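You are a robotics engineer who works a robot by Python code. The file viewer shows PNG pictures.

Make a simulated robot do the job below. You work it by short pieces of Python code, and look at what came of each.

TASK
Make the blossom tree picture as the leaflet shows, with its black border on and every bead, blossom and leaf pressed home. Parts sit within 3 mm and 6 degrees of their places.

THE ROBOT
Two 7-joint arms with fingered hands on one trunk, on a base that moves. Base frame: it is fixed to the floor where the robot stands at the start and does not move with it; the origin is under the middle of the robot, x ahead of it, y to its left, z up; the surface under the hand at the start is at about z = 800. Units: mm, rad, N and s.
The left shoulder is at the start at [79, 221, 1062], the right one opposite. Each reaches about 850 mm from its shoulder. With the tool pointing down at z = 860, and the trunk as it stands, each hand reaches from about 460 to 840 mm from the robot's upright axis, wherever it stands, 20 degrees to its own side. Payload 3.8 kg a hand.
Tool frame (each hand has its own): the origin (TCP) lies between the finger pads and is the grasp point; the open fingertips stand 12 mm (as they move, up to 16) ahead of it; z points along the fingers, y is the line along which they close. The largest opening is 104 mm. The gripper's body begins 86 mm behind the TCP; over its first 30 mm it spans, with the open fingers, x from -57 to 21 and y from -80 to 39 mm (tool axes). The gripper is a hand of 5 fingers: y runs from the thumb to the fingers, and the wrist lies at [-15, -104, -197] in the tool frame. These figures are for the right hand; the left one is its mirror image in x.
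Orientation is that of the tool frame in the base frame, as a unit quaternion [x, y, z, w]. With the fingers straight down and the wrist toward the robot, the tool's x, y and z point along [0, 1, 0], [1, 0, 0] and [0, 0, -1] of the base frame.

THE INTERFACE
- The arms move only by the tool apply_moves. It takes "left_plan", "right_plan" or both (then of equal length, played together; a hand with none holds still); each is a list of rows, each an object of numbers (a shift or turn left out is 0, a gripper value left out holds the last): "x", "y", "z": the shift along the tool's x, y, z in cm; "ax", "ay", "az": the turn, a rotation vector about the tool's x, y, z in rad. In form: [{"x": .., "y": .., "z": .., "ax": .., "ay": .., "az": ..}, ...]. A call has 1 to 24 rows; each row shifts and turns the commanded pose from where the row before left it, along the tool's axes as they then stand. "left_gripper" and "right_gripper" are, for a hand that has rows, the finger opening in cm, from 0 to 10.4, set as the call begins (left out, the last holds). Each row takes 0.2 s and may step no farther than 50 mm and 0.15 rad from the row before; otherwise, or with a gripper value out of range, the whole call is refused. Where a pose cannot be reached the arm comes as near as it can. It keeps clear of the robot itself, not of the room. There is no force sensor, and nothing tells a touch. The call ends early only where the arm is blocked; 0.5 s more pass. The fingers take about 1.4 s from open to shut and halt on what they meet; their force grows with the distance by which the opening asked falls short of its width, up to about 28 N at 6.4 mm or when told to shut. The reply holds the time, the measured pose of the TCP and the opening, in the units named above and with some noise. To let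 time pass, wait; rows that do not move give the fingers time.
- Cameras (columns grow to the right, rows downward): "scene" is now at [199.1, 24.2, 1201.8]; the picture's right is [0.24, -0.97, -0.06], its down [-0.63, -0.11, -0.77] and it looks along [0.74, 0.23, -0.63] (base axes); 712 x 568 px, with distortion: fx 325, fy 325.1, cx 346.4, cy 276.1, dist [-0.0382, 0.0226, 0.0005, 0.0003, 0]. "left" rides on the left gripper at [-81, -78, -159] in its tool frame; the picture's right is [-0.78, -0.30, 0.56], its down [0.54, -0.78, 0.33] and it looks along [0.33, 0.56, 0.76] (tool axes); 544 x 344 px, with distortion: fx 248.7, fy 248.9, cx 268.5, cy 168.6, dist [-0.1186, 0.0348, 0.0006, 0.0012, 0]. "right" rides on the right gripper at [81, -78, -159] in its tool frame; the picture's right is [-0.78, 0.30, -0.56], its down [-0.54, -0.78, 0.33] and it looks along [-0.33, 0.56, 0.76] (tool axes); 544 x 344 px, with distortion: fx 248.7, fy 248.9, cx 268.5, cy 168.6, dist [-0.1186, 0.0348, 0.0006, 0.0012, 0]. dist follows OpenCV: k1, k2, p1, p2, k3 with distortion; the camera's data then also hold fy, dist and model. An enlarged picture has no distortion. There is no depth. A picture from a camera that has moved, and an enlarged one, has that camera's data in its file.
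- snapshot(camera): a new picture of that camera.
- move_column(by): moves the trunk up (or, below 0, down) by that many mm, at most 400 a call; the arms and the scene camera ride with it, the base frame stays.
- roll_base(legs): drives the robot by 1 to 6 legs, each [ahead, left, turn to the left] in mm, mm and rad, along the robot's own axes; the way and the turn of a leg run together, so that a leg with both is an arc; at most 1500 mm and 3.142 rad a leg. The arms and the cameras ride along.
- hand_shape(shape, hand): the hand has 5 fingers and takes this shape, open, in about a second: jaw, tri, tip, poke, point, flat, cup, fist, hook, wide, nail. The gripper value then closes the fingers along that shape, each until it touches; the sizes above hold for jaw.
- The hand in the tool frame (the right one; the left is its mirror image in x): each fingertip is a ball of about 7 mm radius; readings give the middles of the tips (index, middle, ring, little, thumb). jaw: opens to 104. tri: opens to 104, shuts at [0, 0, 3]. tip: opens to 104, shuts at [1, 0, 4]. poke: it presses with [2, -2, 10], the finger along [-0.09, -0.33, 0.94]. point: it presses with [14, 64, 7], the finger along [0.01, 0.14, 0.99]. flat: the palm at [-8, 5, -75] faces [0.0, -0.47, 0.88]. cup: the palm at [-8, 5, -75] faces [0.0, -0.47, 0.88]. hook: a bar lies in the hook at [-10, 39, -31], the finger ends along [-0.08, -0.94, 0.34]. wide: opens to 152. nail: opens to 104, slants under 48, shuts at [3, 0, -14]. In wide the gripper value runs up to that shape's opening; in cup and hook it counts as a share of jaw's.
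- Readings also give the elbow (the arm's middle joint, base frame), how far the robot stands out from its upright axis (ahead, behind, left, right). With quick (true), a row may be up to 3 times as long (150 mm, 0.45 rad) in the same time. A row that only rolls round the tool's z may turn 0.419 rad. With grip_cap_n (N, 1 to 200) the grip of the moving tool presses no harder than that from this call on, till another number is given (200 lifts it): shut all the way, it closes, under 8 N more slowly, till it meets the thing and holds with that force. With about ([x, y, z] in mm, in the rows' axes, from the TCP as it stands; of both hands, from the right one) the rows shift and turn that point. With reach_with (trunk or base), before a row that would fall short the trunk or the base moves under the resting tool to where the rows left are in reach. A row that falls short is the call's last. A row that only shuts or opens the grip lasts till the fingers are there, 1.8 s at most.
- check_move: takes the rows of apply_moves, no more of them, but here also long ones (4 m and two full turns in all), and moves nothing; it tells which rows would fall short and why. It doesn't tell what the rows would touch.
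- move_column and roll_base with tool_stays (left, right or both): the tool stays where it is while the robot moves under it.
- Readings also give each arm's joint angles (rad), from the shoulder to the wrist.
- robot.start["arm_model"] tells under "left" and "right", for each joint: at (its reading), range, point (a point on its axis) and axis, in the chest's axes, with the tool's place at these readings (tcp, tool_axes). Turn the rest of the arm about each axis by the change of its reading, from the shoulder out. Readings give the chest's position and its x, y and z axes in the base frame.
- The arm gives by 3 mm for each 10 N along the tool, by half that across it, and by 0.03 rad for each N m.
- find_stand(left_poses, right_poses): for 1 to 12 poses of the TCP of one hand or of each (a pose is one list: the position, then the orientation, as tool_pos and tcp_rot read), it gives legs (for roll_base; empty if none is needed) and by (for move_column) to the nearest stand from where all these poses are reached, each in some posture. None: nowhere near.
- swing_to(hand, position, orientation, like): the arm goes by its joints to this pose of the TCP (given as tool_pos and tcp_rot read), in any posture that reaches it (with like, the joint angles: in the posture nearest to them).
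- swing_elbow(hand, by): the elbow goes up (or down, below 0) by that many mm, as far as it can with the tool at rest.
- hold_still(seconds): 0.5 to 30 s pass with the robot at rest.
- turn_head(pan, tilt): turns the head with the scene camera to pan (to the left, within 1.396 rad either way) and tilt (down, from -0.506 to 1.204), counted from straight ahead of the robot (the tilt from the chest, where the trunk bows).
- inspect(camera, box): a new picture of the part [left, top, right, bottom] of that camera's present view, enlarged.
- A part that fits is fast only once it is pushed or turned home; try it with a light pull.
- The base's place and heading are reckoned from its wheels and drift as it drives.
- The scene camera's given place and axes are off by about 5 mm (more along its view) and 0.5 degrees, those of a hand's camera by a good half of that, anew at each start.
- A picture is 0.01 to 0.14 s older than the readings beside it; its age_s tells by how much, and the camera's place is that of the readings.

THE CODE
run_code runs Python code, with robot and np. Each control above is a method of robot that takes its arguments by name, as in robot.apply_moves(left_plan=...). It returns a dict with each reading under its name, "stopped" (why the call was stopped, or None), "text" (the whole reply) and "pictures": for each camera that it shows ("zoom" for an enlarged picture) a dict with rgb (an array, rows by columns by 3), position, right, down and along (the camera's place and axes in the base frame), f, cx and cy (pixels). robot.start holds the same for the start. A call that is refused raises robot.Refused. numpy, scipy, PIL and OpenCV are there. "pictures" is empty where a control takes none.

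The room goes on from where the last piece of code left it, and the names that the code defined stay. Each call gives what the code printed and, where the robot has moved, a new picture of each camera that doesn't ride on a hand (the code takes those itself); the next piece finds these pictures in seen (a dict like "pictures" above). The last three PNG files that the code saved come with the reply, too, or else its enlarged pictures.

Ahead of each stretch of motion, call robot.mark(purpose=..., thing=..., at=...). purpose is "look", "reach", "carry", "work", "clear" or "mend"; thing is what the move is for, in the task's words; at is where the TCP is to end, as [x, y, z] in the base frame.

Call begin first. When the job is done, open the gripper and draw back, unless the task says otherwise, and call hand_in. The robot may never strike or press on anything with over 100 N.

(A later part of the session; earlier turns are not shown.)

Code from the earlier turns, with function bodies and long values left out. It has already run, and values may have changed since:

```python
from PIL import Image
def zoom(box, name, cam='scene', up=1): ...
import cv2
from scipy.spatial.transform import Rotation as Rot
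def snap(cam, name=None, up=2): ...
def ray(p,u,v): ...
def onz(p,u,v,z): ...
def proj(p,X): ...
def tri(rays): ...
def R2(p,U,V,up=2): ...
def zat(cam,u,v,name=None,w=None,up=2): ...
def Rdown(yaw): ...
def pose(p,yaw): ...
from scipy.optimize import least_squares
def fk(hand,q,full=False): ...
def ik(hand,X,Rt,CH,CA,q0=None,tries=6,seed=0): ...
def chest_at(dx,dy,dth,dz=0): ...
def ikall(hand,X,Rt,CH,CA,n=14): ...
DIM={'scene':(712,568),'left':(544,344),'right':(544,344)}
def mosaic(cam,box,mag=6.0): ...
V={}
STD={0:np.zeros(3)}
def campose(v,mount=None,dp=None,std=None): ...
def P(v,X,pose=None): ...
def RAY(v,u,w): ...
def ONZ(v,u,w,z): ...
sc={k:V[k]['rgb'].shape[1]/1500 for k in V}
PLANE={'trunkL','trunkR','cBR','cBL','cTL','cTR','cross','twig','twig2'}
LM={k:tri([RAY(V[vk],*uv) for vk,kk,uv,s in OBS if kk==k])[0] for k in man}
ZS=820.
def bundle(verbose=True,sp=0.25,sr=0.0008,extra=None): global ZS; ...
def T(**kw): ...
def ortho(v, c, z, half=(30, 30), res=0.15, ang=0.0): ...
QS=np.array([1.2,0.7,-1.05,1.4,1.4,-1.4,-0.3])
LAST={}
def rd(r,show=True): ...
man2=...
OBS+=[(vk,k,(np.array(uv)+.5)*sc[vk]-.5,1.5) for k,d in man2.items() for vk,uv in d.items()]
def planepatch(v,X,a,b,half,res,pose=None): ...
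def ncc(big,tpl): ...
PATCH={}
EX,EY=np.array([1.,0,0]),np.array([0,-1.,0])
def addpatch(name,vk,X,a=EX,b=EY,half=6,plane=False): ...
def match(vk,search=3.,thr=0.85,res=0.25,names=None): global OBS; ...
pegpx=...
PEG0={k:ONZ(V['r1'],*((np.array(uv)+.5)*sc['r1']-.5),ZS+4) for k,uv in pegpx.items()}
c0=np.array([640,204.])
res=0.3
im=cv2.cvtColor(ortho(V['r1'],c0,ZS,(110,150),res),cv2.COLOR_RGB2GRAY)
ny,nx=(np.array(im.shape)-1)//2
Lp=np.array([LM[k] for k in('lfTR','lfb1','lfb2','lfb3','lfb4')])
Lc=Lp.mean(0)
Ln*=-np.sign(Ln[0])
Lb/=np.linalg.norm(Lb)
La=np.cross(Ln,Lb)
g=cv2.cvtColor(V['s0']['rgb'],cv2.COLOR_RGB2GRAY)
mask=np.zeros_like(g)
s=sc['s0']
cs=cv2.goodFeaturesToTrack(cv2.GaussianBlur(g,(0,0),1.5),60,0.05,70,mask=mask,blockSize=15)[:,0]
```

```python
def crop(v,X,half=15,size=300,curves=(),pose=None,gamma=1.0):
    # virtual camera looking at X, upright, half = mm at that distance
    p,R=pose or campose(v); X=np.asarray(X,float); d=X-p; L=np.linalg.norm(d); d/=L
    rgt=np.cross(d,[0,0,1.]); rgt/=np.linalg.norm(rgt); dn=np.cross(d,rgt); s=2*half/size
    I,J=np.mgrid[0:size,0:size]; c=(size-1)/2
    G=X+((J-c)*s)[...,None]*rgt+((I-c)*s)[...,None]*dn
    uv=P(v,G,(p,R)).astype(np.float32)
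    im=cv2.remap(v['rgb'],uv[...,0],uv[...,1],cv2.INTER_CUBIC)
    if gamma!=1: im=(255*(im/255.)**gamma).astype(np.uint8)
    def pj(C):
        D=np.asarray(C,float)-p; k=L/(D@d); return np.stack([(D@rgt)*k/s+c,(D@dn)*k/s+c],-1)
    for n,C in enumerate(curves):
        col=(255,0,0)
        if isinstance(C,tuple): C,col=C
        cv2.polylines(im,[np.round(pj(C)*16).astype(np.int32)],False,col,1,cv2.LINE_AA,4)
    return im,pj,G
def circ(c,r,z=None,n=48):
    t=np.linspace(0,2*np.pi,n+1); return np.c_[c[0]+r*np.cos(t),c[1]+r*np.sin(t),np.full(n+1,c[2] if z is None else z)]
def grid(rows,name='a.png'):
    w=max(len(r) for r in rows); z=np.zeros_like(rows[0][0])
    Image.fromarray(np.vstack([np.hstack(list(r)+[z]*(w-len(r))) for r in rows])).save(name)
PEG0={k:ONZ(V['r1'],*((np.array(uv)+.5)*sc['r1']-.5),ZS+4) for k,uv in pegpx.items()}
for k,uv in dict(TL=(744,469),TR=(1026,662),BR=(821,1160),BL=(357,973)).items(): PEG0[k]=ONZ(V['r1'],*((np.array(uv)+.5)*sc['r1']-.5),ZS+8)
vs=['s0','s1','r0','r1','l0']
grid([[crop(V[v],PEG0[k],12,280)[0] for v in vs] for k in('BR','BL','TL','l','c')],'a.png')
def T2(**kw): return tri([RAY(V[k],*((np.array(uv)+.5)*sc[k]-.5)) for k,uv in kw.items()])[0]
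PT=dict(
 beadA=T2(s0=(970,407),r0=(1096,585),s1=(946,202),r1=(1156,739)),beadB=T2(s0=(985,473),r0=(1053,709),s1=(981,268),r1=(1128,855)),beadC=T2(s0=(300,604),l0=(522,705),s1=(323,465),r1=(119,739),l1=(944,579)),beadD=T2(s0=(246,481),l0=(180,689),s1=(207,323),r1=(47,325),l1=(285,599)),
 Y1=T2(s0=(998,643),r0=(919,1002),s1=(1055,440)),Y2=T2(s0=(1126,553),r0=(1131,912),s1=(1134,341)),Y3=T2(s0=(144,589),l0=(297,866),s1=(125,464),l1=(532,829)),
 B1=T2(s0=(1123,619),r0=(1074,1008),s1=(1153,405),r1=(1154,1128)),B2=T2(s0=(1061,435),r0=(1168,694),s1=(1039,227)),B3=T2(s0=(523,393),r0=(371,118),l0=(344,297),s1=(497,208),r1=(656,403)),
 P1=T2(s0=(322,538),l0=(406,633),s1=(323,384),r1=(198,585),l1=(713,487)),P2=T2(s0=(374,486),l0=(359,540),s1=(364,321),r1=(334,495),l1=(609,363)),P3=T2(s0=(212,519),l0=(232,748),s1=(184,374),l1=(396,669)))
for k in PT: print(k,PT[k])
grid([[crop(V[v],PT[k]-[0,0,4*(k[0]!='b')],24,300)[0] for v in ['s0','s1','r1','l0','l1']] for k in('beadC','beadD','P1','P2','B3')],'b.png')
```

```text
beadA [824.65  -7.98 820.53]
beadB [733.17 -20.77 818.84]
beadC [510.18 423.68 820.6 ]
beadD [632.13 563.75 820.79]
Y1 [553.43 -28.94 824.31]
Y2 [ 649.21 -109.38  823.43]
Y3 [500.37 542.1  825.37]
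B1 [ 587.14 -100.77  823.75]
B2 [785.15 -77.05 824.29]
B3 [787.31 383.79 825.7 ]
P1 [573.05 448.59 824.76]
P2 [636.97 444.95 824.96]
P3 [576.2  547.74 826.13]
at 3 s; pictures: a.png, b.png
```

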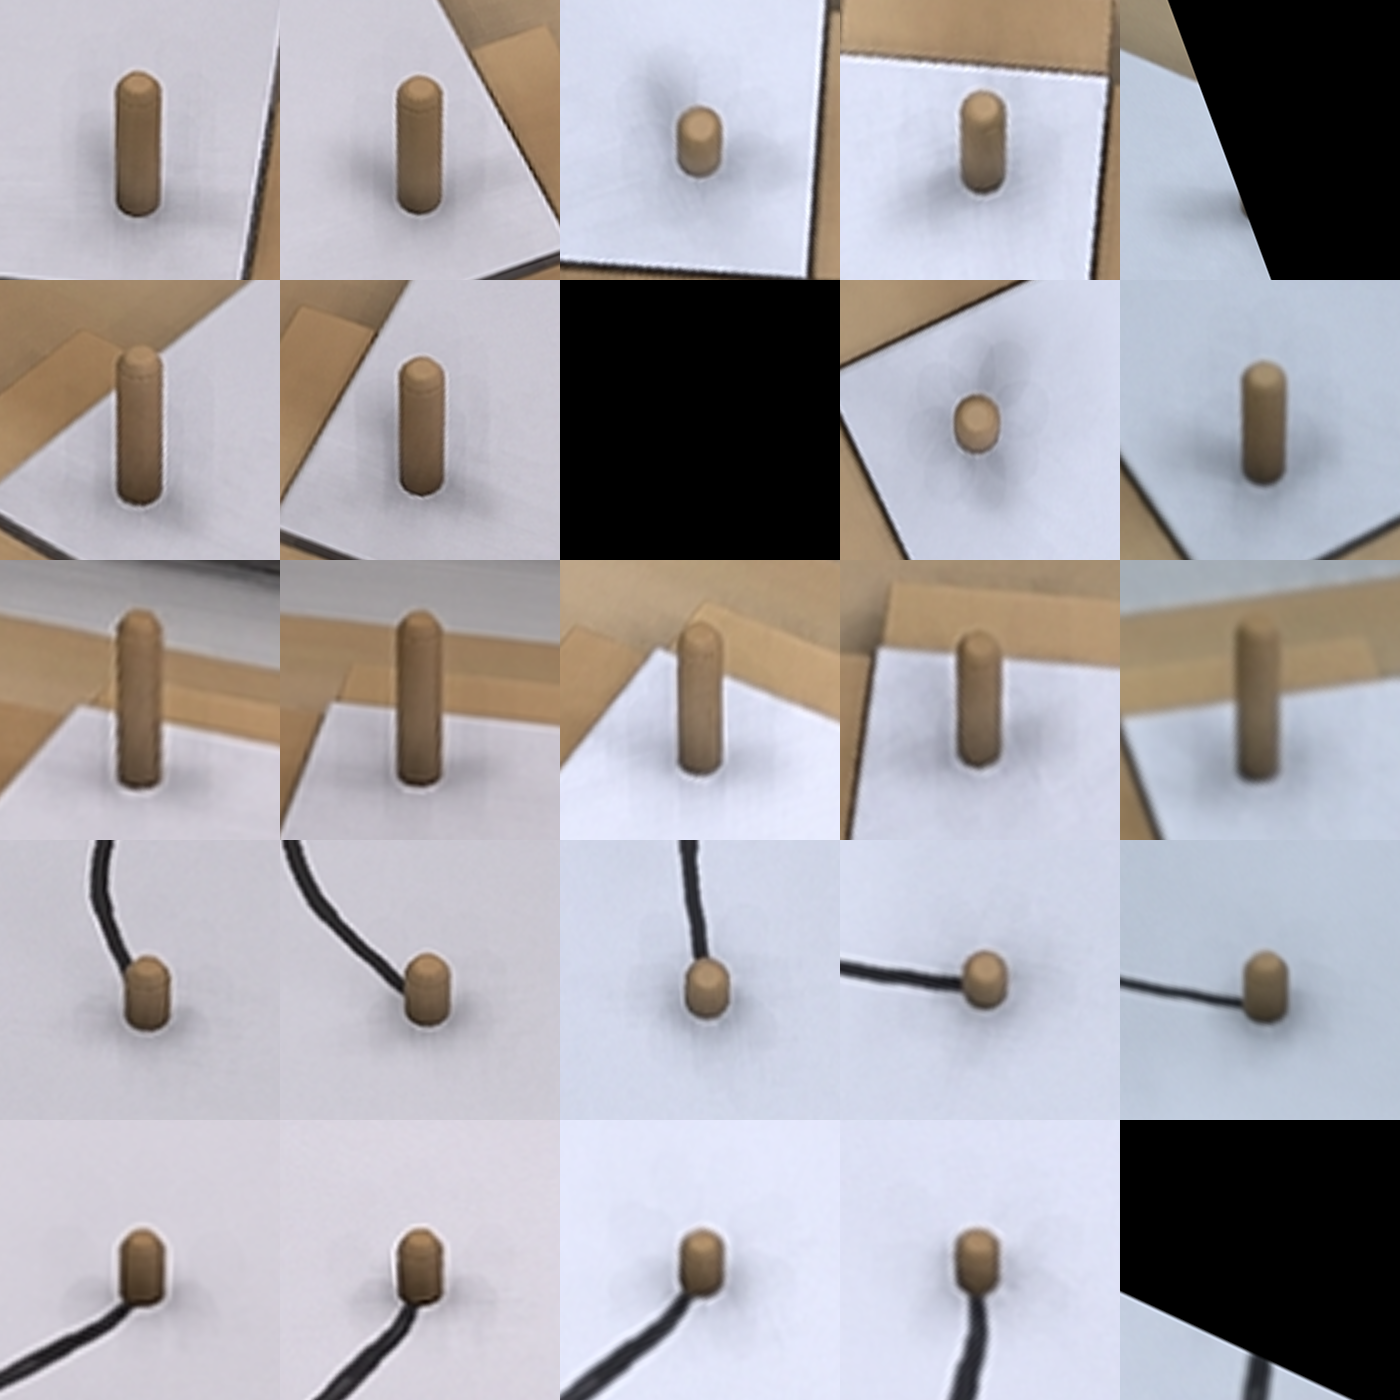

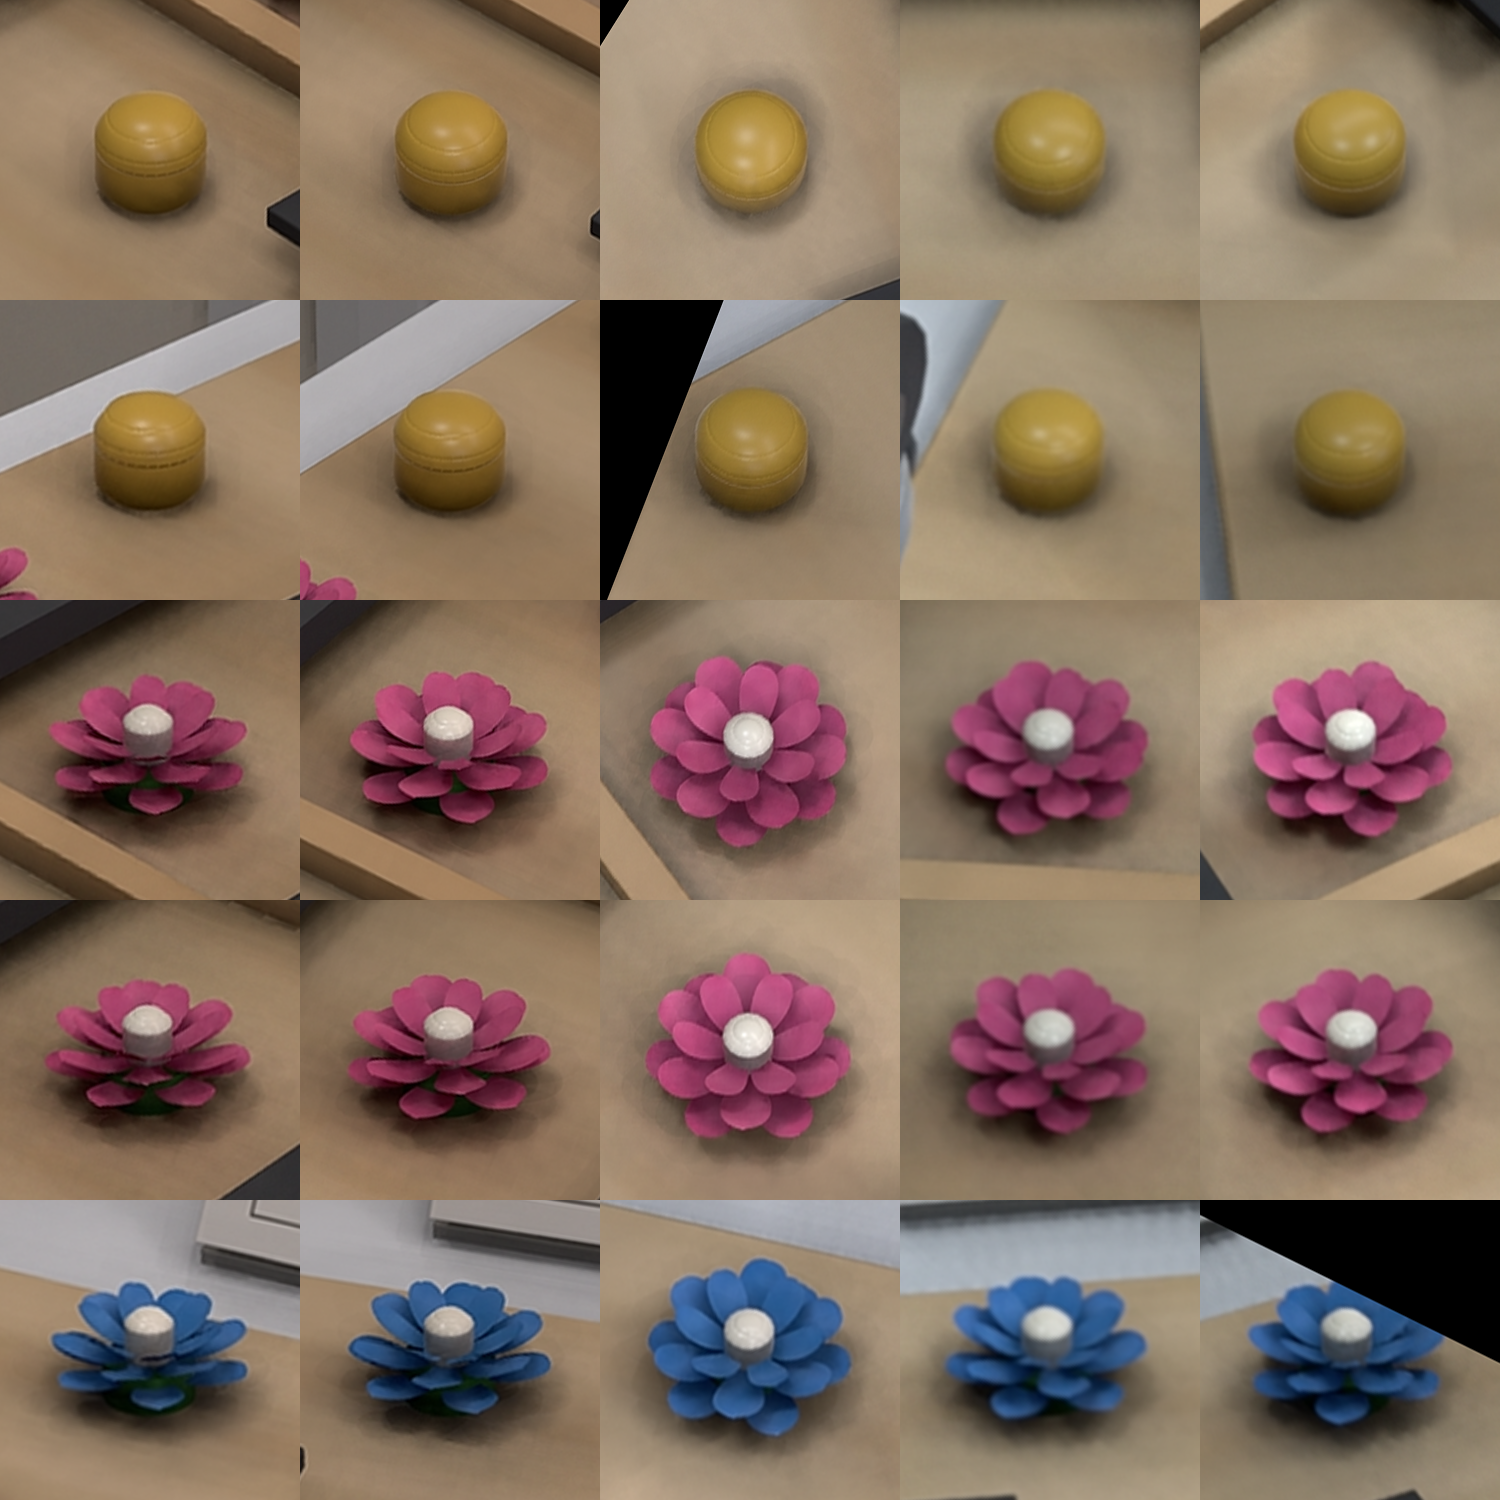

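```python
from scipy.ndimage import map_coordinates, gaussian_filter1d
from scipy.spatial import ConvexHull
def sample(v,uv):
    sh=uv.shape[:-1]; u=uv.reshape(-1,1,2).astype(np.float32)
    out=[cv2.remap(v['rgb'],u[i:i+30000,:,0],u[i:i+30000,:,1],cv2.INTER_CUBIC) for i in range(0,len(u),30000)]
    return np.vstack(out).reshape(*sh,3).astype(float)
F_BROWN=lambda c:(c[...,0]-c[...,2])/(c.sum(-1)/3+25)*100
F_YEL=lambda c:((c[...,0]+c[...,1])/2-c[...,2])/(c.sum(-1)/3+15)*100
F_DARK=lambda c:-c.mean(-1)
F_LIGHT=lambda c:c.mean(-1)
F_GREY=lambda c:-(c.max(-1)-c.min(-1))/(c.max(-1)+15)*100
F_GREEN=lambda c:(c[...,1]-(c[...,0]+c[...,2])/2)/(c.sum(-1)/3+15)*100
def rev(profile,n=72):
    t=np.linspace(0,2*np.pi,n,endpoint=False)
    return np.vstack([np.c_[r*np.cos(t),r*np.sin(t),np.full(n,z)] for r,z in profile])
def hullpts(v,X,npts=60):
    uv=P(v,X); h=ConvexHull(uv).vertices; a=uv[h]; b=np.roll(a,-1,0); L=np.linalg.norm(b-a,axis=1); cs=np.r_[0,np.cumsum(L)]
    s=(np.arange(npts)+.5)/npts*cs[-1]; i=np.searchsorted(cs,s)-1; f=(s-cs[i])/L[i]
    t=(b-a)[i]/L[i,None]; nrm=np.c_[t[:,1],-t[:,0]]
    return h[i],np.roll(h,-1)[i],f,nrm
def edges(v,uv,nrm,rng,feat,minstep):
    # feature is high inside; find the fall along the outward normal
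    s=np.arange(-rng-2,rng+2.01,0.25); Q=uv[:,None,:]+s[None,:,None]*nrm[:,None,:]
    tn=np.c_[-nrm[:,1],nrm[:,0]][:,None,:]
    c=(sample(v,Q)+sample(v,Q+tn)+sample(v,Q-tn))/3; ok=(c.sum(-1).min(1)>3)
    f=feat(c); g=-gaussian_filter1d(f,4,axis=1,order=1,mode='nearest')*4
    g[:,:8]=-1e9; g[:,-8:]=-1e9
    j=g.argmax(1); k=np.arange(len(j)); gm=g[k,j]; ok&=(j>8)&(j<len(s)-9)&(gm>minstep)
    den=g[k,j-1]-2*gm+g[k,np.minimum(j+1,len(s)-1)]; d=np.where(ok,0.5*(g[k,j-1]-g[k,np.minimum(j+1,len(s)-1)])/np.where(den==0,1,den),0)
    return uv+(s[j]+d*.25)[:,None]*nrm,ok
def fit_hull(views,model,x0,feat,rngs=(1.5,.8,.5),minstep=3,npts=60,prior=None,keep=None,ret=False):
    x=np.array(x0,float)
    for rg in rngs:
        X=model(x); D=[]
        for v in views:
            pose=campose(v); dist=np.linalg.norm(X.mean(0)-pose[0]); dep=(X.mean(0)-pose[0])@pose[1][:,2]
            if dep<20: continue
            u=P(v,X.mean(0))
            if not(0<u[0]<v['rgb'].shape[1] and 0<u[1]<v['rgb'].shape[0]): continue
            i,j,f,n=hullpts(v,X,npts); uv=P(v,X[i]*(1-f[:,None])+X[j]*f[:,None]); pm=v['f']/dep
            e,ok=edges(v,uv,n,max(rg*pm,1.5),feat,minstep*min(1,4/pm))
            if keep is not None: ok&=keep(v,X[i]*(1-f[:,None])+X[j]*f[:,None],n)
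            D.append((v,pose,i[ok],j[ok],f[ok,None],n[ok],e[ok],pm))
        def res(x):
            X=model(x); r=[((P(v,X[i]*(1-f)+X[j]*f,pose)-e)*n).sum(1)/pm for v,pose,i,j,f,n,e,pm in D]
            if prior is not None: r.append(prior(x))
            return np.concatenate(r)
        s=least_squares(res,x,loss='cauchy',f_scale=max(0.1,rg*0.2)); x=s.x
    return x,float(np.median(np.abs(s.fun))),[len(d[2]) for d in D]
def pegmodel(x): # x,y,h,r
    return rev([(x[3],0),(x[3],x[2]-1.5),(x[3]-1.0,x[2])],36)+[x[0],x[1],ZS]
allv=lambda:[V[k] for k in ('s0','s1','r0','r1','l0')]
PEG={}
for k,X in PEG0.items():
    x,e,n=fit_hull(allv(),pegmodel,[X[0],X[1],16 if k.isupper() else 5.5,2],F_BROWN,npts=30); PEG[k]=x[:2]; print(k,x,round(e,3),n)
def beadmodel(x): # x,y,z0,r,h
    r,h=x[3],x[4]; return rev([(r-.5,0),(r,0.6),(r,h-5.5),(r*.95,h-3.5),(r*.78,h-1.4),(r*.45,h-.2),(0.01,h)])+x[:3]
for k in ('beadA','beadB','beadC','beadD'):
    x,e,n=fit_hull(allv()+[V['l1']],beadmodel,[*PT[k][:2],813,9,14],F_YEL,minstep=2); print(k,x,round(e,3),n)
for a,b in (('TL','BL'),('TR','BR'),('TL','TR'),('BL','BR')):
    d=PEG[a]-PEG[b]; print(a,b,np.linalg.norm(d),np.arctan2(d[1],d[0]))
```

```text
a [756.1  263.77   6.04   1.82] 0.08 [30, 30, 28, 30, 30]
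b [747.02 221.92   6.22   1.75] 0.074 [30, 30, 30, 30, 26]
c [753.45 149.36   6.19   1.75] 0.065 [30, 30, 30, 30]
d [701.71 267.52   6.05   1.99] 0.077 [30, 30, 30, 30, 29]
e [691.98 222.79   6.02   1.86] 0.092 [30, 30, 30, 30, 30]
f [713.96 181.36   6.25   1.82] 0.073 [30, 30, 30, 27, 27]
g [635.65 278.7    6.18   1.82] 0.052 [30, 30, 30, 30, 28]
h [640.18 232.95   6.18   1.76] 0.08 [30, 30, 29, 30, 30]
i [665.75 185.79   6.15   1.76] 0.077 [30, 30, 30, 30, 30]
j [598.42 186.66   6.33   1.82] 0.047 [30, 30, 30, 30, 30]
k [626.93 140.78   6.28   1.79] 0.066 [30, 30, 30, 30, 30]
l [567.45 160.35   6.16   1.78] 0.064 [30, 30, 29, 30, 30]
TL [787.69 324.78  16.3    1.77] 0.089 [23, 23, 24, 25, 18]
TR [803.76 110.49  16.12   1.75] 0.063 [21, 19, 22, 24]
BR [492.44  87.03  16.39   1.82] 0.06 [30, 30, 30, 30]
BL [476.47 301.41  16.34   1.81] 0.071 [24, 30, 30, 30]
beadA [824.89  -8.01 814.07   8.56  14.18] 0.094 [60, 59, 60, 60]
beadB [732.41 -20.47 813.98   8.7   14.  ] 0.098 [60, 60, 60, 60]
beadC [510.37 423.67 814.48   8.86  13.93] 0.102 [60, 58, 58, 57, 59]
beadD [632.32 564.02 814.83   8.64  14.17] 0.124 [53, 60, 59, 59, 59]
TL BL 312.10011172757333 0.07495316045600596
TR BR 312.2059976065827 0.07521819378891283
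TL TR 214.8901912576109 1.645647827514791
BL BR 214.97297308326424 1.645155363256156
at 3 s; pictures: none, as the robot has not moved
```

```python
H0=dict(L1n=LM['hole1'],L1f=LM['hole2'],L2n=T2(s0=(1287,775),s1=(1331,538)),L2f=T2(s0=(1202,437),s1=(1155,224)),S1n=LM['sh1'],S1f=LM['sh2'],S2n=LM['sh3'],S2f=LM['sh4'])
for k in H0: print(k,H0[k])
grid([[crop(V[v],H0[k],20,350,gamma=.6)[0] for v in vv] for k,vv in (('L1n',['s0','s1','r0','r1']),('L1f',['s0','s1','r0','r1']),('S1n',['s0','s1','r1','l1']),('S2n',['s0','s1','l0','l1']))],'a.png')
```

```text
L1n [510.44  40.72 816.8 ]
L1f [820.78  71.41 817.09]
L2n [ 495.66 -169.21  816.77]
L2f [ 806.48 -182.2   817.29]
S1n [519.47 383.71 827.76]
S1f [733.66 399.53 827.74]
S2n [511.37 486.3  828.1 ]
S2f [725.44 502.06 828.21]
at 3 s; pictures: a.png
```

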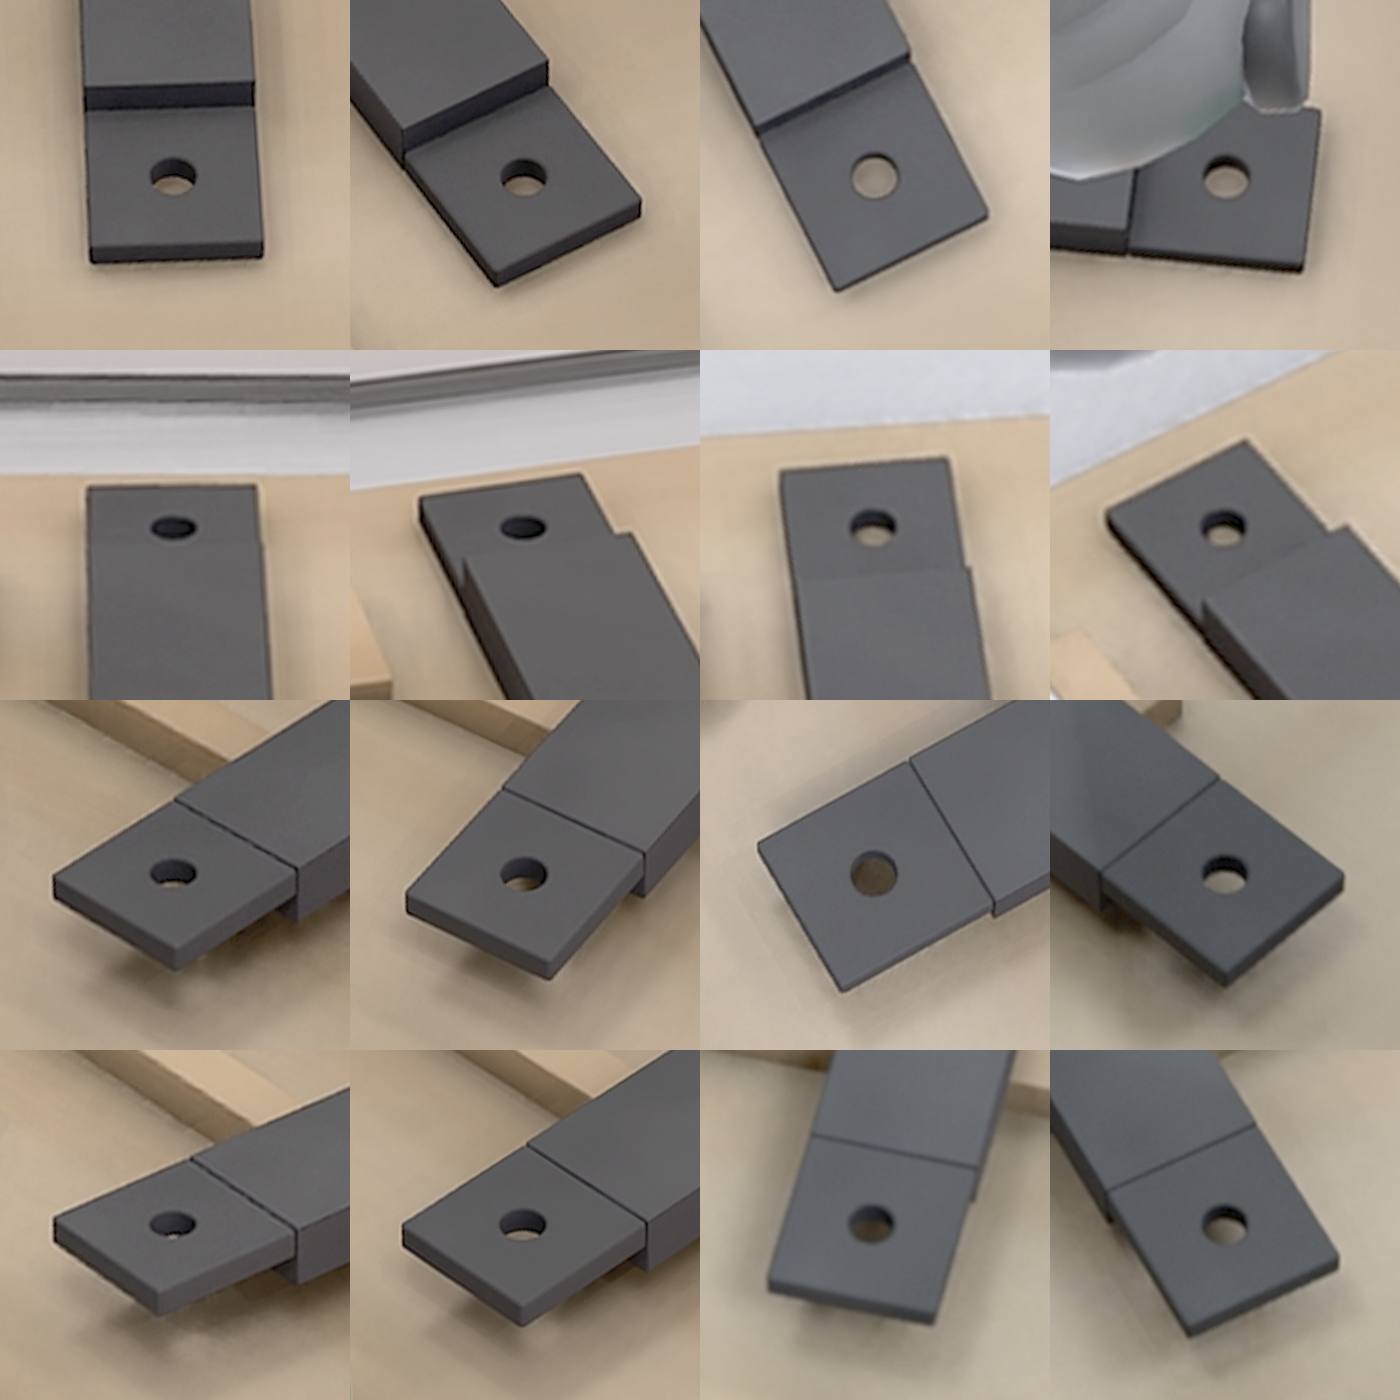

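```python
def box(x0,x1,y0,y1,z0,z1): return np.array([[x,y,z] for x in(x0,x1) for y in(y0,y1) for z in(z0,z1)],float)
def stripboxes(kind,w=20,t=7.,te=3.,e=10.):
    h=156 if kind=='L' else 107.5   # origin: middle of the underside
    z0,z1=(0,te) if kind=='L' else (t-te,t)
    return [box(-h+10.3,h-10.3,-w/2,w/2,0,t),box(-h-e,-h+10.3,-w/2,w/2,z0,z1),box(h-10.3,h+e,-w/2,w/2,z0,z1)]
def xf(x,X): return X@Rot.from_euler('ZYX',x[3:6]).as_matrix().T+x[:3]
def fit_multi(views,model,x0,feat,rngs=(2,1,.6),minstep=4,step=2.5,prior=None,keep=None,inner=None):
    x=np.array(x0,float)
    for rg in rngs:
        B=model(x); off=np.cumsum([0]+[len(b) for b in B]); X=np.vstack(B); D=[]
        for v in views:
            pose=campose(v)
            if ((X-pose[0])@pose[1][:,2]).min()<20: continue
            hs=[ConvexHull(P(v,b)) for b in B]
            for bi,b in enumerate(B):
                h=hs[bi].vertices; I=[];J=[];F=[];N=[]
                for i,j in zip(h,np.roll(h,-1)):
                    L=np.linalg.norm(b[i]-b[j]); n=int(L/(step if L>30 else step/2.5)); t=P(v,b[j])-P(v,b[i])
                    if n<1 or np.linalg.norm(t)<1e-6: continue
                    t/=np.linalg.norm(t)
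                    for f in (np.arange(n)+.5)/n:
                        if L<3 or min(f,1-f)*L>0.9: I.append(i+off[bi]);J.append(j+off[bi]);F.append([f]);N.append([t[1],-t[0]])
                if not I: continue
                I,J,F,N=map(np.array,(I,J,F,N)); Xs=X[I]*(1-F)+X[J]*F; uv=P(v,Xs); pm=v['f']/((Xs-pose[0])@pose[1][:,2])
                ok=(uv>8).all(1)&(uv[:,0]<v['rgb'].shape[1]-8)&(uv[:,1]<v['rgb'].shape[0]-8)
                for bj,hh in enumerate(hs):
                    if bj!=bi: ok&=((uv+N*pm[:,None]*1.0)@hh.equations[:,:2].T+hh.equations[:,2]).max(1)>0.7*pm
                if keep is not None: ok&=keep(v,Xs,N)
                if ok.sum()==0: continue
                I,J,F,N,uv,pm=I[ok],J[ok],F[ok],N[ok],uv[ok],pm[ok]; pmm=np.median(pm)
                e,ok=edges(v,uv,N,max(rg*pmm,1.5),feat,minstep*min(1,4/pmm))
                if inner is not None: ok&=inner(sample(v,e-N*pm[:,None]*0.6),sample(v,e+N*pm[:,None]*0.8))
                D.append((v,pose,I[ok],J[ok],F[ok],N[ok],e[ok],pm[ok],bi))
        def res(x):
            X=np.vstack(model(x)); r=[((P(v,X[i]*(1-f)+X[j]*f,pose)-e)*n).sum(1)/pm for v,pose,i,j,f,n,e,pm,bi in D]
            if prior is not None: r.append(prior(x))
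            return np.concatenate(r)
        s=least_squares(res,x,loss='cauchy',f_scale=max(0.1,rg*0.2),x_scale='jac'); x=s.x
    return x,float(np.median(np.abs(s.fun))),[len(d[2]) for d in D]
STRIP={}
for k in ('L1','L2','S1','S2'):
    a,b=H0[k+'n'],H0[k+'f']; c=(a+b)/2; d=b-a
    x0=[c[0],c[1],814.2 if k[0]=='L' else 821,np.arctan2(d[1],d[0]),0,0,20,7,3,10]
    x,e,n=fit_multi(allv()+[V['l1']],lambda x:[xf(x,b) for b in stripboxes(k[0],*x[6:])],x0,F_DARK,prior=lambda x:np.array([x[5]*300]))
    STRIP[k]=x; print(k,x[:3],np.round(x[3:6],4).tolist(),x[6:],round(e,3),sum(n))
```

```text
L1 [665.53  56.29 813.67] [0.0988, -0.0007, 0.0001] [20.01  7.18  2.76 10.03] 0.051 1341
L2 [ 651.91 -176.31  812.64] [-0.0445, 0.0008, 0.0] [19.79  7.75  3.44 10.07] 0.04 1006
S1 [626.38 391.91 820.19] [0.0745, -0.0002, 0.0003] [19.85  7.82  3.32  9.7 ] 0.05 1209
S2 [618.13 494.46 820.58] [0.0746, 0.0001, -0.0001] [19.6   7.88  3.61  9.56] 0.075 1042
at 3 s; pictures: none, as the robot has not moved
```

```python
def chest(): return np.array(LAST['chest position']),np.array(LAST['chest axes']).T
CH,CA=chest()
Xh=np.array([665.5,56.3,915]); yaw=0.0988+np.pi/2
mg,qg=ik('right',Xh,Rdown(yaw),CH,CA,q0=QS,tries=1); print(mg,qg)
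q0=np.array(LAST['right_joint angles']); X0=np.array(LAST['right_tool_pos'])
for s in np.linspace(0,1,9):
    X,R,Pj,A=fk('right',q0+(qg-q0)*s,True); X=CH+CA@X; d=(Xh-X0)/np.linalg.norm(Xh-X0)
    print(round(s,2),X,(CA@R)[:,2],'off',round(np.linalg.norm(np.cross(X-X0,d))),'elbow',CH+CA@Pj[3])
def rows_from(X,R,poses):
    out=[]
    for X1,R1 in poses:
        d=R.T@(X1-X)/10; a=Rot.from_matrix(R.T@R1).as_rotvec()
        out.append(dict(x=float(d[0]),y=float(d[1]),z=float(d[2]),ax=float(a[0]),ay=float(a[1]),az=float(a[2]))); X,R=X1,R1
    return out
R0=Rot.from_quat(LAST['right_tcp_rot']).as_matrix()
print(robot.check_move(right_plan=rows_from(X0,R0,[(Xh,Rdown(yaw))]))['text'])
```

```text
0.4774016337345124 [ 1.65  0.64 -1.12  1.18  1.88 -1.53 -1.05]
0.0 [ 545.87  186.82 1133.8 ] [-0. -0. -1.] off 1 elbow [ 421.03 -107.28 1146.81]
0.12 [ 493.34  277.61 1134.68] [-0.42  0.41 -0.81] off 83 elbow [ 423.06 -117.58 1131.7 ]
0.25 [ 459.99  327.89 1221.78] [-0.71  0.67 -0.22] off 78 elbow [ 423.88 -127.85 1116.63]
0.38 [ 517.19  314.45 1338.62] [-0.54  0.67  0.52] off 75 elbow [ 423.5  -138.08 1101.7 ]
0.5 [ 660.26  244.32 1385.1 ] [0.09 0.4  0.91] off 221 elbow [ 421.93 -148.26 1087.01]
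0.62 [ 806.    154.58 1304.44] [0.75 0.06 0.66] off 312 elbow [ 419.21 -158.36 1072.68]
0.75 [ 860.95   88.96 1134.56] [ 0.99 -0.15 -0.06] off 277 elbow [ 415.36 -168.38 1058.79]
0.88 [796.69  64.44 977.44] [ 0.65 -0.13 -0.75] off 145 elbow [ 410.44 -178.29 1045.44]
1.0 [665.46  56.3  915.  ] [-0. -0. -1.] off 0 elbow [ 404.49 -188.08 1032.73]
right hand would fall short: row 1 (row 1: joint 7 at its end (1 is at the shoulder); short by 132.0 mm and 0.75 rad; another posture of the arm reaches the last pose; with reach_with the robot looks for a place from which the rows are in reach)
right fingertips at the last pose, as now bent (base frame): [[654.0, 113.0, 913.0], [671.0, 116.0, 912.0], [688.0, 118.0, 916.0], [703.0, 117.0, 935.0], [672.0, -2.0, 914.0]]
at 3 s; pictures: scene
```

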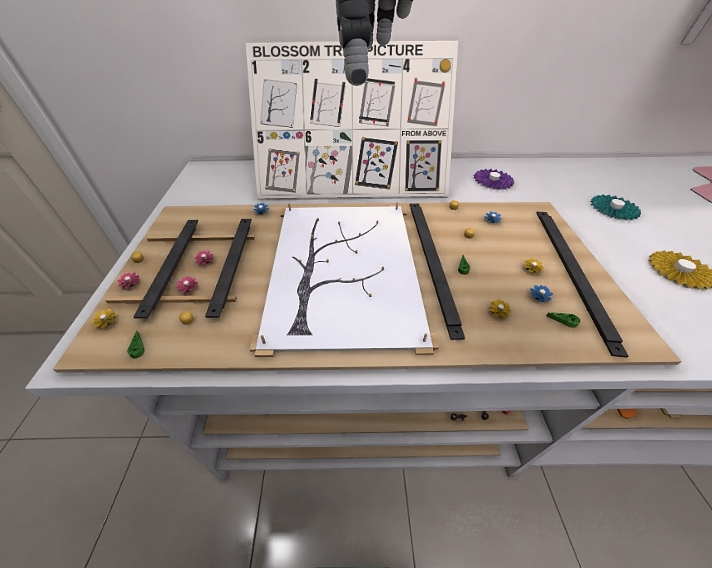

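```python
robot.mark(purpose='reach',thing='long black border strip',at=[665.5,56.3,825])
r=rd(robot.hand_shape(shape='tri',hand='right'),False); print(r['right_fingertips'],r['right_width'])
try:
    r=rd(robot.swing_to(hand='right',position=Xh.tolist(),orientation=Rot.from_matrix(Rdown(yaw)).as_quat().tolist(),like=qg.tolist()))
except robot.Refused as e: print('refused',e)
```

```text
[[8.5, 57.8, 3.1], [-8.4, 58.9, 3.0], [-25.5, -6.4, -53.1], [-36.7, -8.9, -56.2], [0.4, -58.6, 2.3]] 102.1
clock: 10.2
left_tool_pos: [362.0, 670.1, 1067.4]
left_tcp_rot: [0.683, 0.73, -0.001, 0.0]
left_width: 103.6
left_shape: jaw
left_fingertips: [[-6.1, 59.0, 2.9], [10.5, 59.8, 4.4], [28.5, 59.9, 0.5], [43.1, 57.2, -19.2], [0.8, -58.8, 2.6]]
left_joint angles: [0.145, 1.182, 1.147, 2.018, 1.456, -2.011, 0.098]
left_elbow: [99.9, 667.9, 976.1]
right_tool_pos: [665.5, 56.3, 913.5]
right_tcp_rot: [-0.05, 0.999, 0.001, 0.0]
right_width: 102.1
right_shape: tri
right_fingertips: [[8.5, 57.8, 3.1], [-8.4, 58.9, 3.0], [-24.0, -7.2, -55.2], [-36.1, -7.8, -61.1], [0.6, -59.9, 2.9]]
right_joint angles: [1.658, 0.648, -1.138, 1.192, 1.897, -1.518, -1.052]
right_elbow: [406.6, -192.1, 1032.1]
trunk travel left (down, up): [-150.0, 306.0]
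robot x, y, heading: [54.2, 160.2, 0.069]
stands out: [674.0, 372.0, 559.0, 451.0]
chest position: [92.0, 163.3, 1070.1]
chest axes: [[0.9675, 0.0666, -0.244], [-0.0687, 0.9976, -0.0001], [0.2434, 0.0168, 0.9698]]
head pan, tilt: [0.0, 0.548]
at 10 s; pictures: scene
```

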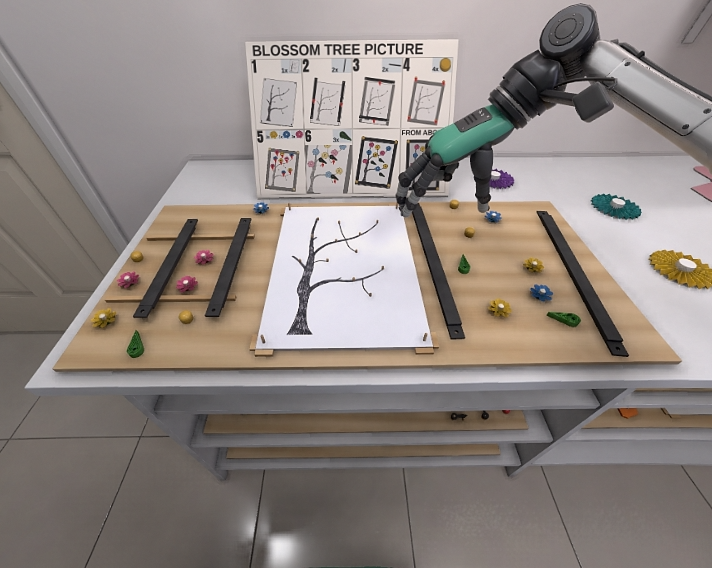

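```python
NV=[2]
def view(cam,box=None,mag=None,name=None,search=4,w=1400,domatch=True):
    if box is None: box=[0,0,*DIM[cam]]
    if mag is None: mag=6 if cam=='scene' else 3
    k='%s%03d'%(cam[0],NV[0]); NV[0]+=1
    v=mosaic(cam,box,mag); V[k]=v; v['key']=k; v['tool']={h:(np.array(LAST[h+'_tool_pos']),Rot.from_quat(LAST[h+'_tcp_rot']).as_matrix()) for h in('left','right')}
    n=match(k,search=search) if domatch else 0
    if name:
        im=Image.fromarray(v['rgb']); sc[k]=im.width/w; im.resize((w,int(im.height/sc[k])),Image.LANCZOS).save(name)
    print('view',k,v['rgb'].shape,'matches',n)
    return v
vr=view('right',name='a.png'); vs_=view('scene',[250,120,520,360],name='b.png')
bundle()
```

```text
view r002 (1151, 1816, 3) matches 31
view s003 (1463, 1640, 3) matches 45
scene [ 2.75 -2.38  7.22  2.4   5.59 -1.47] +- [0.77 1.59 1.47 0.84 1.37 1.35]
left [ 1.88 -0.67  2.81  1.16 -2.26  1.52] +- [1.5  1.24 1.7  1.16 1.02 1.67]
right [ 2.5  -0.22 -6.24 -0.29 -3.81 -1.51] +- [1.26 0.94 1.57 1.11 0.68 1.38]
ZS 818.67 +- 1.86 cross [700.59 206.03 818.67] [0.5  0.4  1.86] {0: array([0.53, 2.11, 0.6 ])}
   l0 (0.17, 45) [-0.13  1.12  0.16  0.2  -0.06 -0.05]
   l1 (0.63, 9) [ 0.21 -1.15 -0.03 -0.19  0.03  0.06]
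   r0 (0.15, 71) [ 0.3  -0.08  0.17 -0.1  -0.23 -0.3 ]
   r002 (0.08, 31) [ 0.22  0.2  -0.04 -0.05 -0.    0.07]
   r1 (0.11, 97) [-0.41 -0.13 -0.4   0.15  0.19  0.23]
   s0 (0.1, 109) [-0.09  0.36  0.11  0.09 -0.15 -0.08]
   s003 (0.11, 45) [ 0.15 -0.21 -0.04 -0.01  0.14  0.03]
   s1 (0.13, 75) [-0.03 -0.18  0.02 -0.07  0.03  0.05]
at 10 s; pictures: a.png, b.png
```

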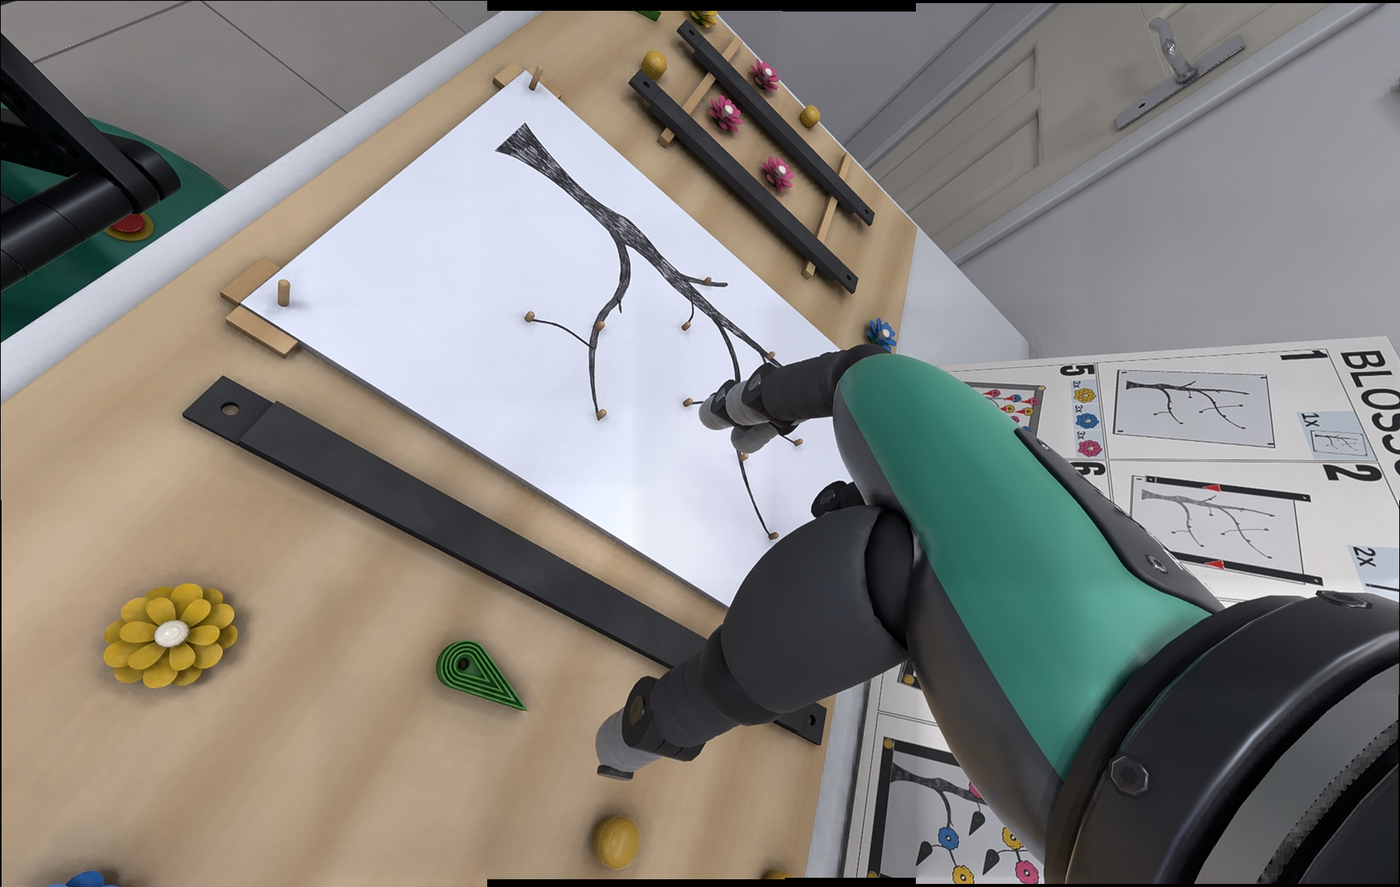

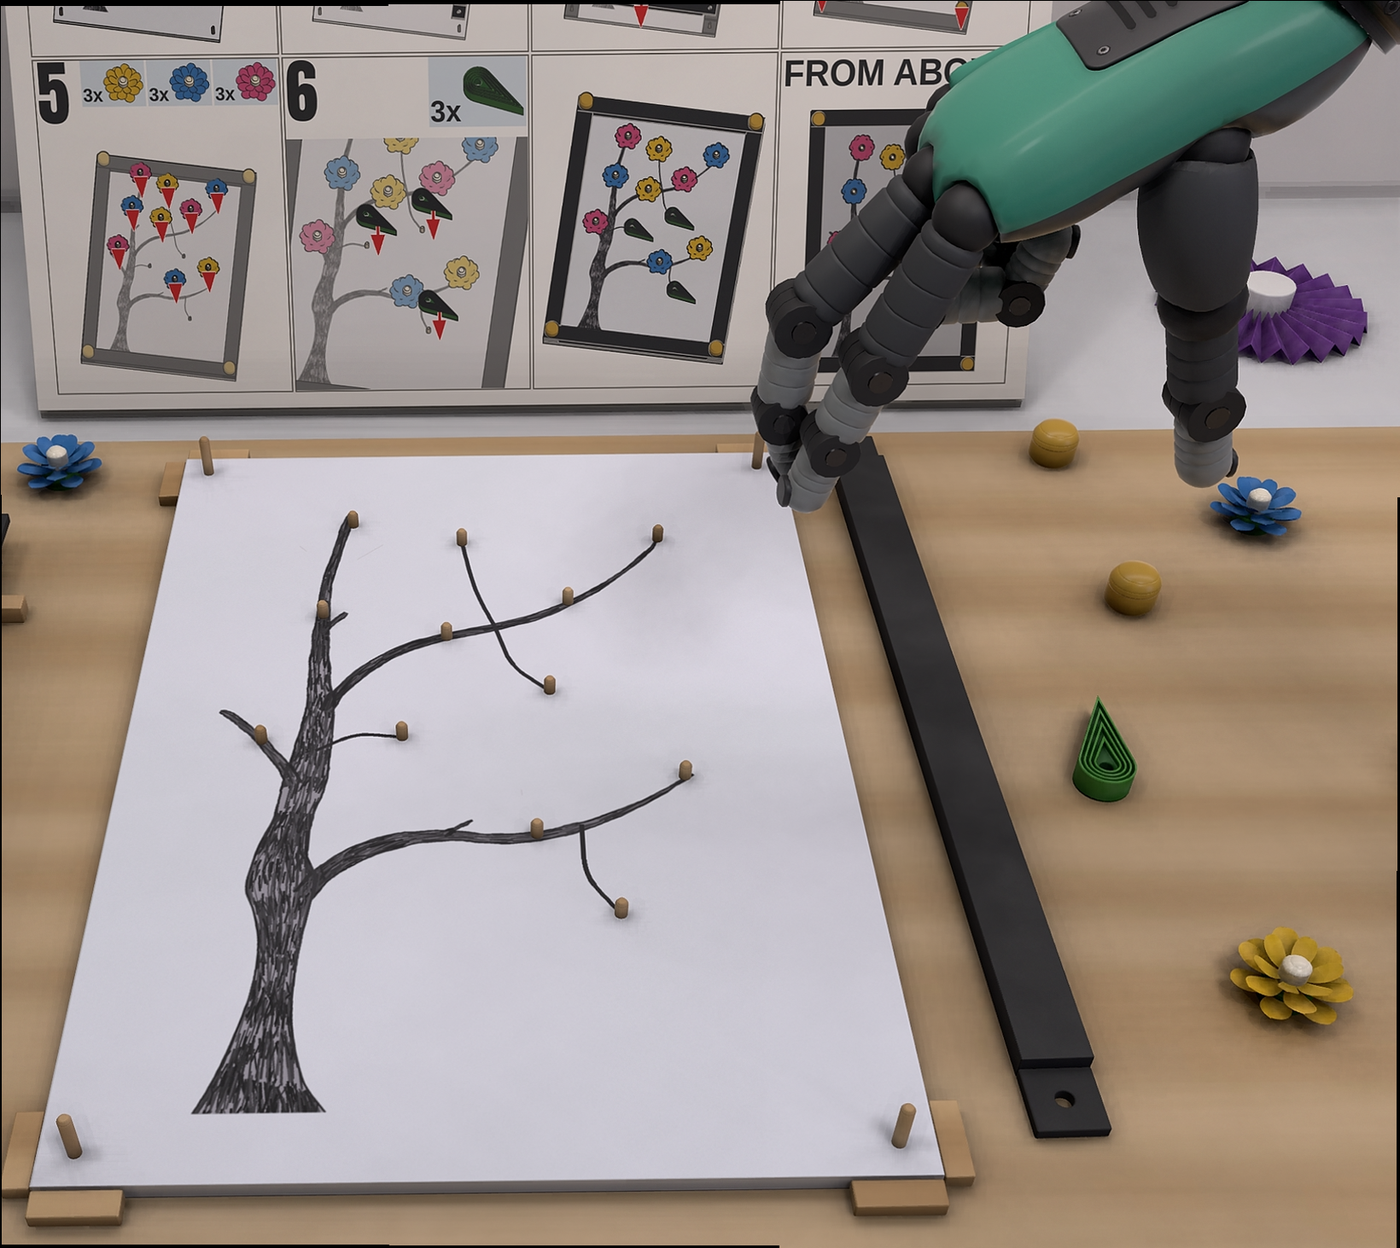

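```python
def refit_pegs():
    global OBS
    for k in PEG:
        X=LM.get('peg'+k,PEG[k])
        x,e,n=fit_hull(allv(),pegmodel,[X[0],X[1],16.2 if k.isupper() else 6.2,1.8],F_BROWN,rngs=(2.5,1,.5),npts=30); PEG[k]=x[:2]
        LM['peg'+k]=np.r_[x[:2],ZS]; PLANE.add('peg'+k)
        OBS=[o for o in OBS if o[1]!='peg'+k]+[(vk,'peg'+k,P(V[vk],LM['peg'+k]),1.0) for vk in('s0','s1','r0','r1')]
for k in PEG: PEG[k]=PEG[k]+[1.9,0]
refit_pegs(); print(PEG)
def peg(k): return LM['peg'+k].copy()
def refit_strip(k,views,rngs=(3,1.5,.6)):
    x,e,n=fit_multi(views,lambda x:[xf(x,b) for b in stripboxes(k[0],*x[6:])],STRIP[k],F_DARK,rngs=rngs,prior=lambda x:np.array([x[5]*300]))
    STRIP[k]=x; print(k,x[:3],np.round(x[3:6],4).tolist(),x[6:],round(e,3),sum(n))
refit_strip('L1',allv()+[vr]); refit_strip('L2',allv())
def toolpose(h): return np.array(LAST[h+'_tool_pos']),Rot.from_quat(LAST[h+'_tcp_rot']).as_matrix()
def tips(h):
    X,R=toolpose(h); return X+np.array(LAST[h+'_fingertips'])@R.T
def ball(v,c,r=7):
    p,_=campose(v); d=c-p; d/=np.linalg.norm(d); a=np.cross(d,[0,0,1.]); a/=np.linalg.norm(a); b=np.cross(d,a); t=np.linspace(0,2*np.pi,49)[:,None]
    return c+r*(np.cos(t)*a+np.sin(t)*b)
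tp=tips('right')
grid([[crop(v,tp[i],18,450,[ball(v,t) for t in tp],gamma=.7)[0] for i in (0,1,4)] for v in (vr,vs_)],'a.png')
```

```text
{'a': array([757.96, 263.76]), 'b': array([748.92, 221.9 ]), 'c': array([755.43, 149.32]), 'd': array([703.53, 267.48]), 'e': array([693.86, 222.74]), 'f': array([715.89, 181.32]), 'g': array([637.44, 278.61]), 'h': array([642.01, 232.87]), 'i': array([667.64, 185.71]), 'j': array([600.28, 186.55]), 'k': array([628.83, 140.69]), 'l': array([569.31, 160.22]), 'TL': array([789.51, 324.78]), 'TR': array([805.82, 110.46]), 'BR': array([494.32,  86.85]), 'BL': array([478.22, 301.23])}
L1 [667.67  56.15 813.29] [0.0993, -0.0011, 0.0001] [20.02  7.18  2.8  10.04] 0.063 1619
L2 [ 654.06 -176.5   812.6 ] [-0.0443, 0.0008, 0.0] [19.79  7.78  3.48 10.18] 0.039 1004
at 10 s; pictures: a.png
```

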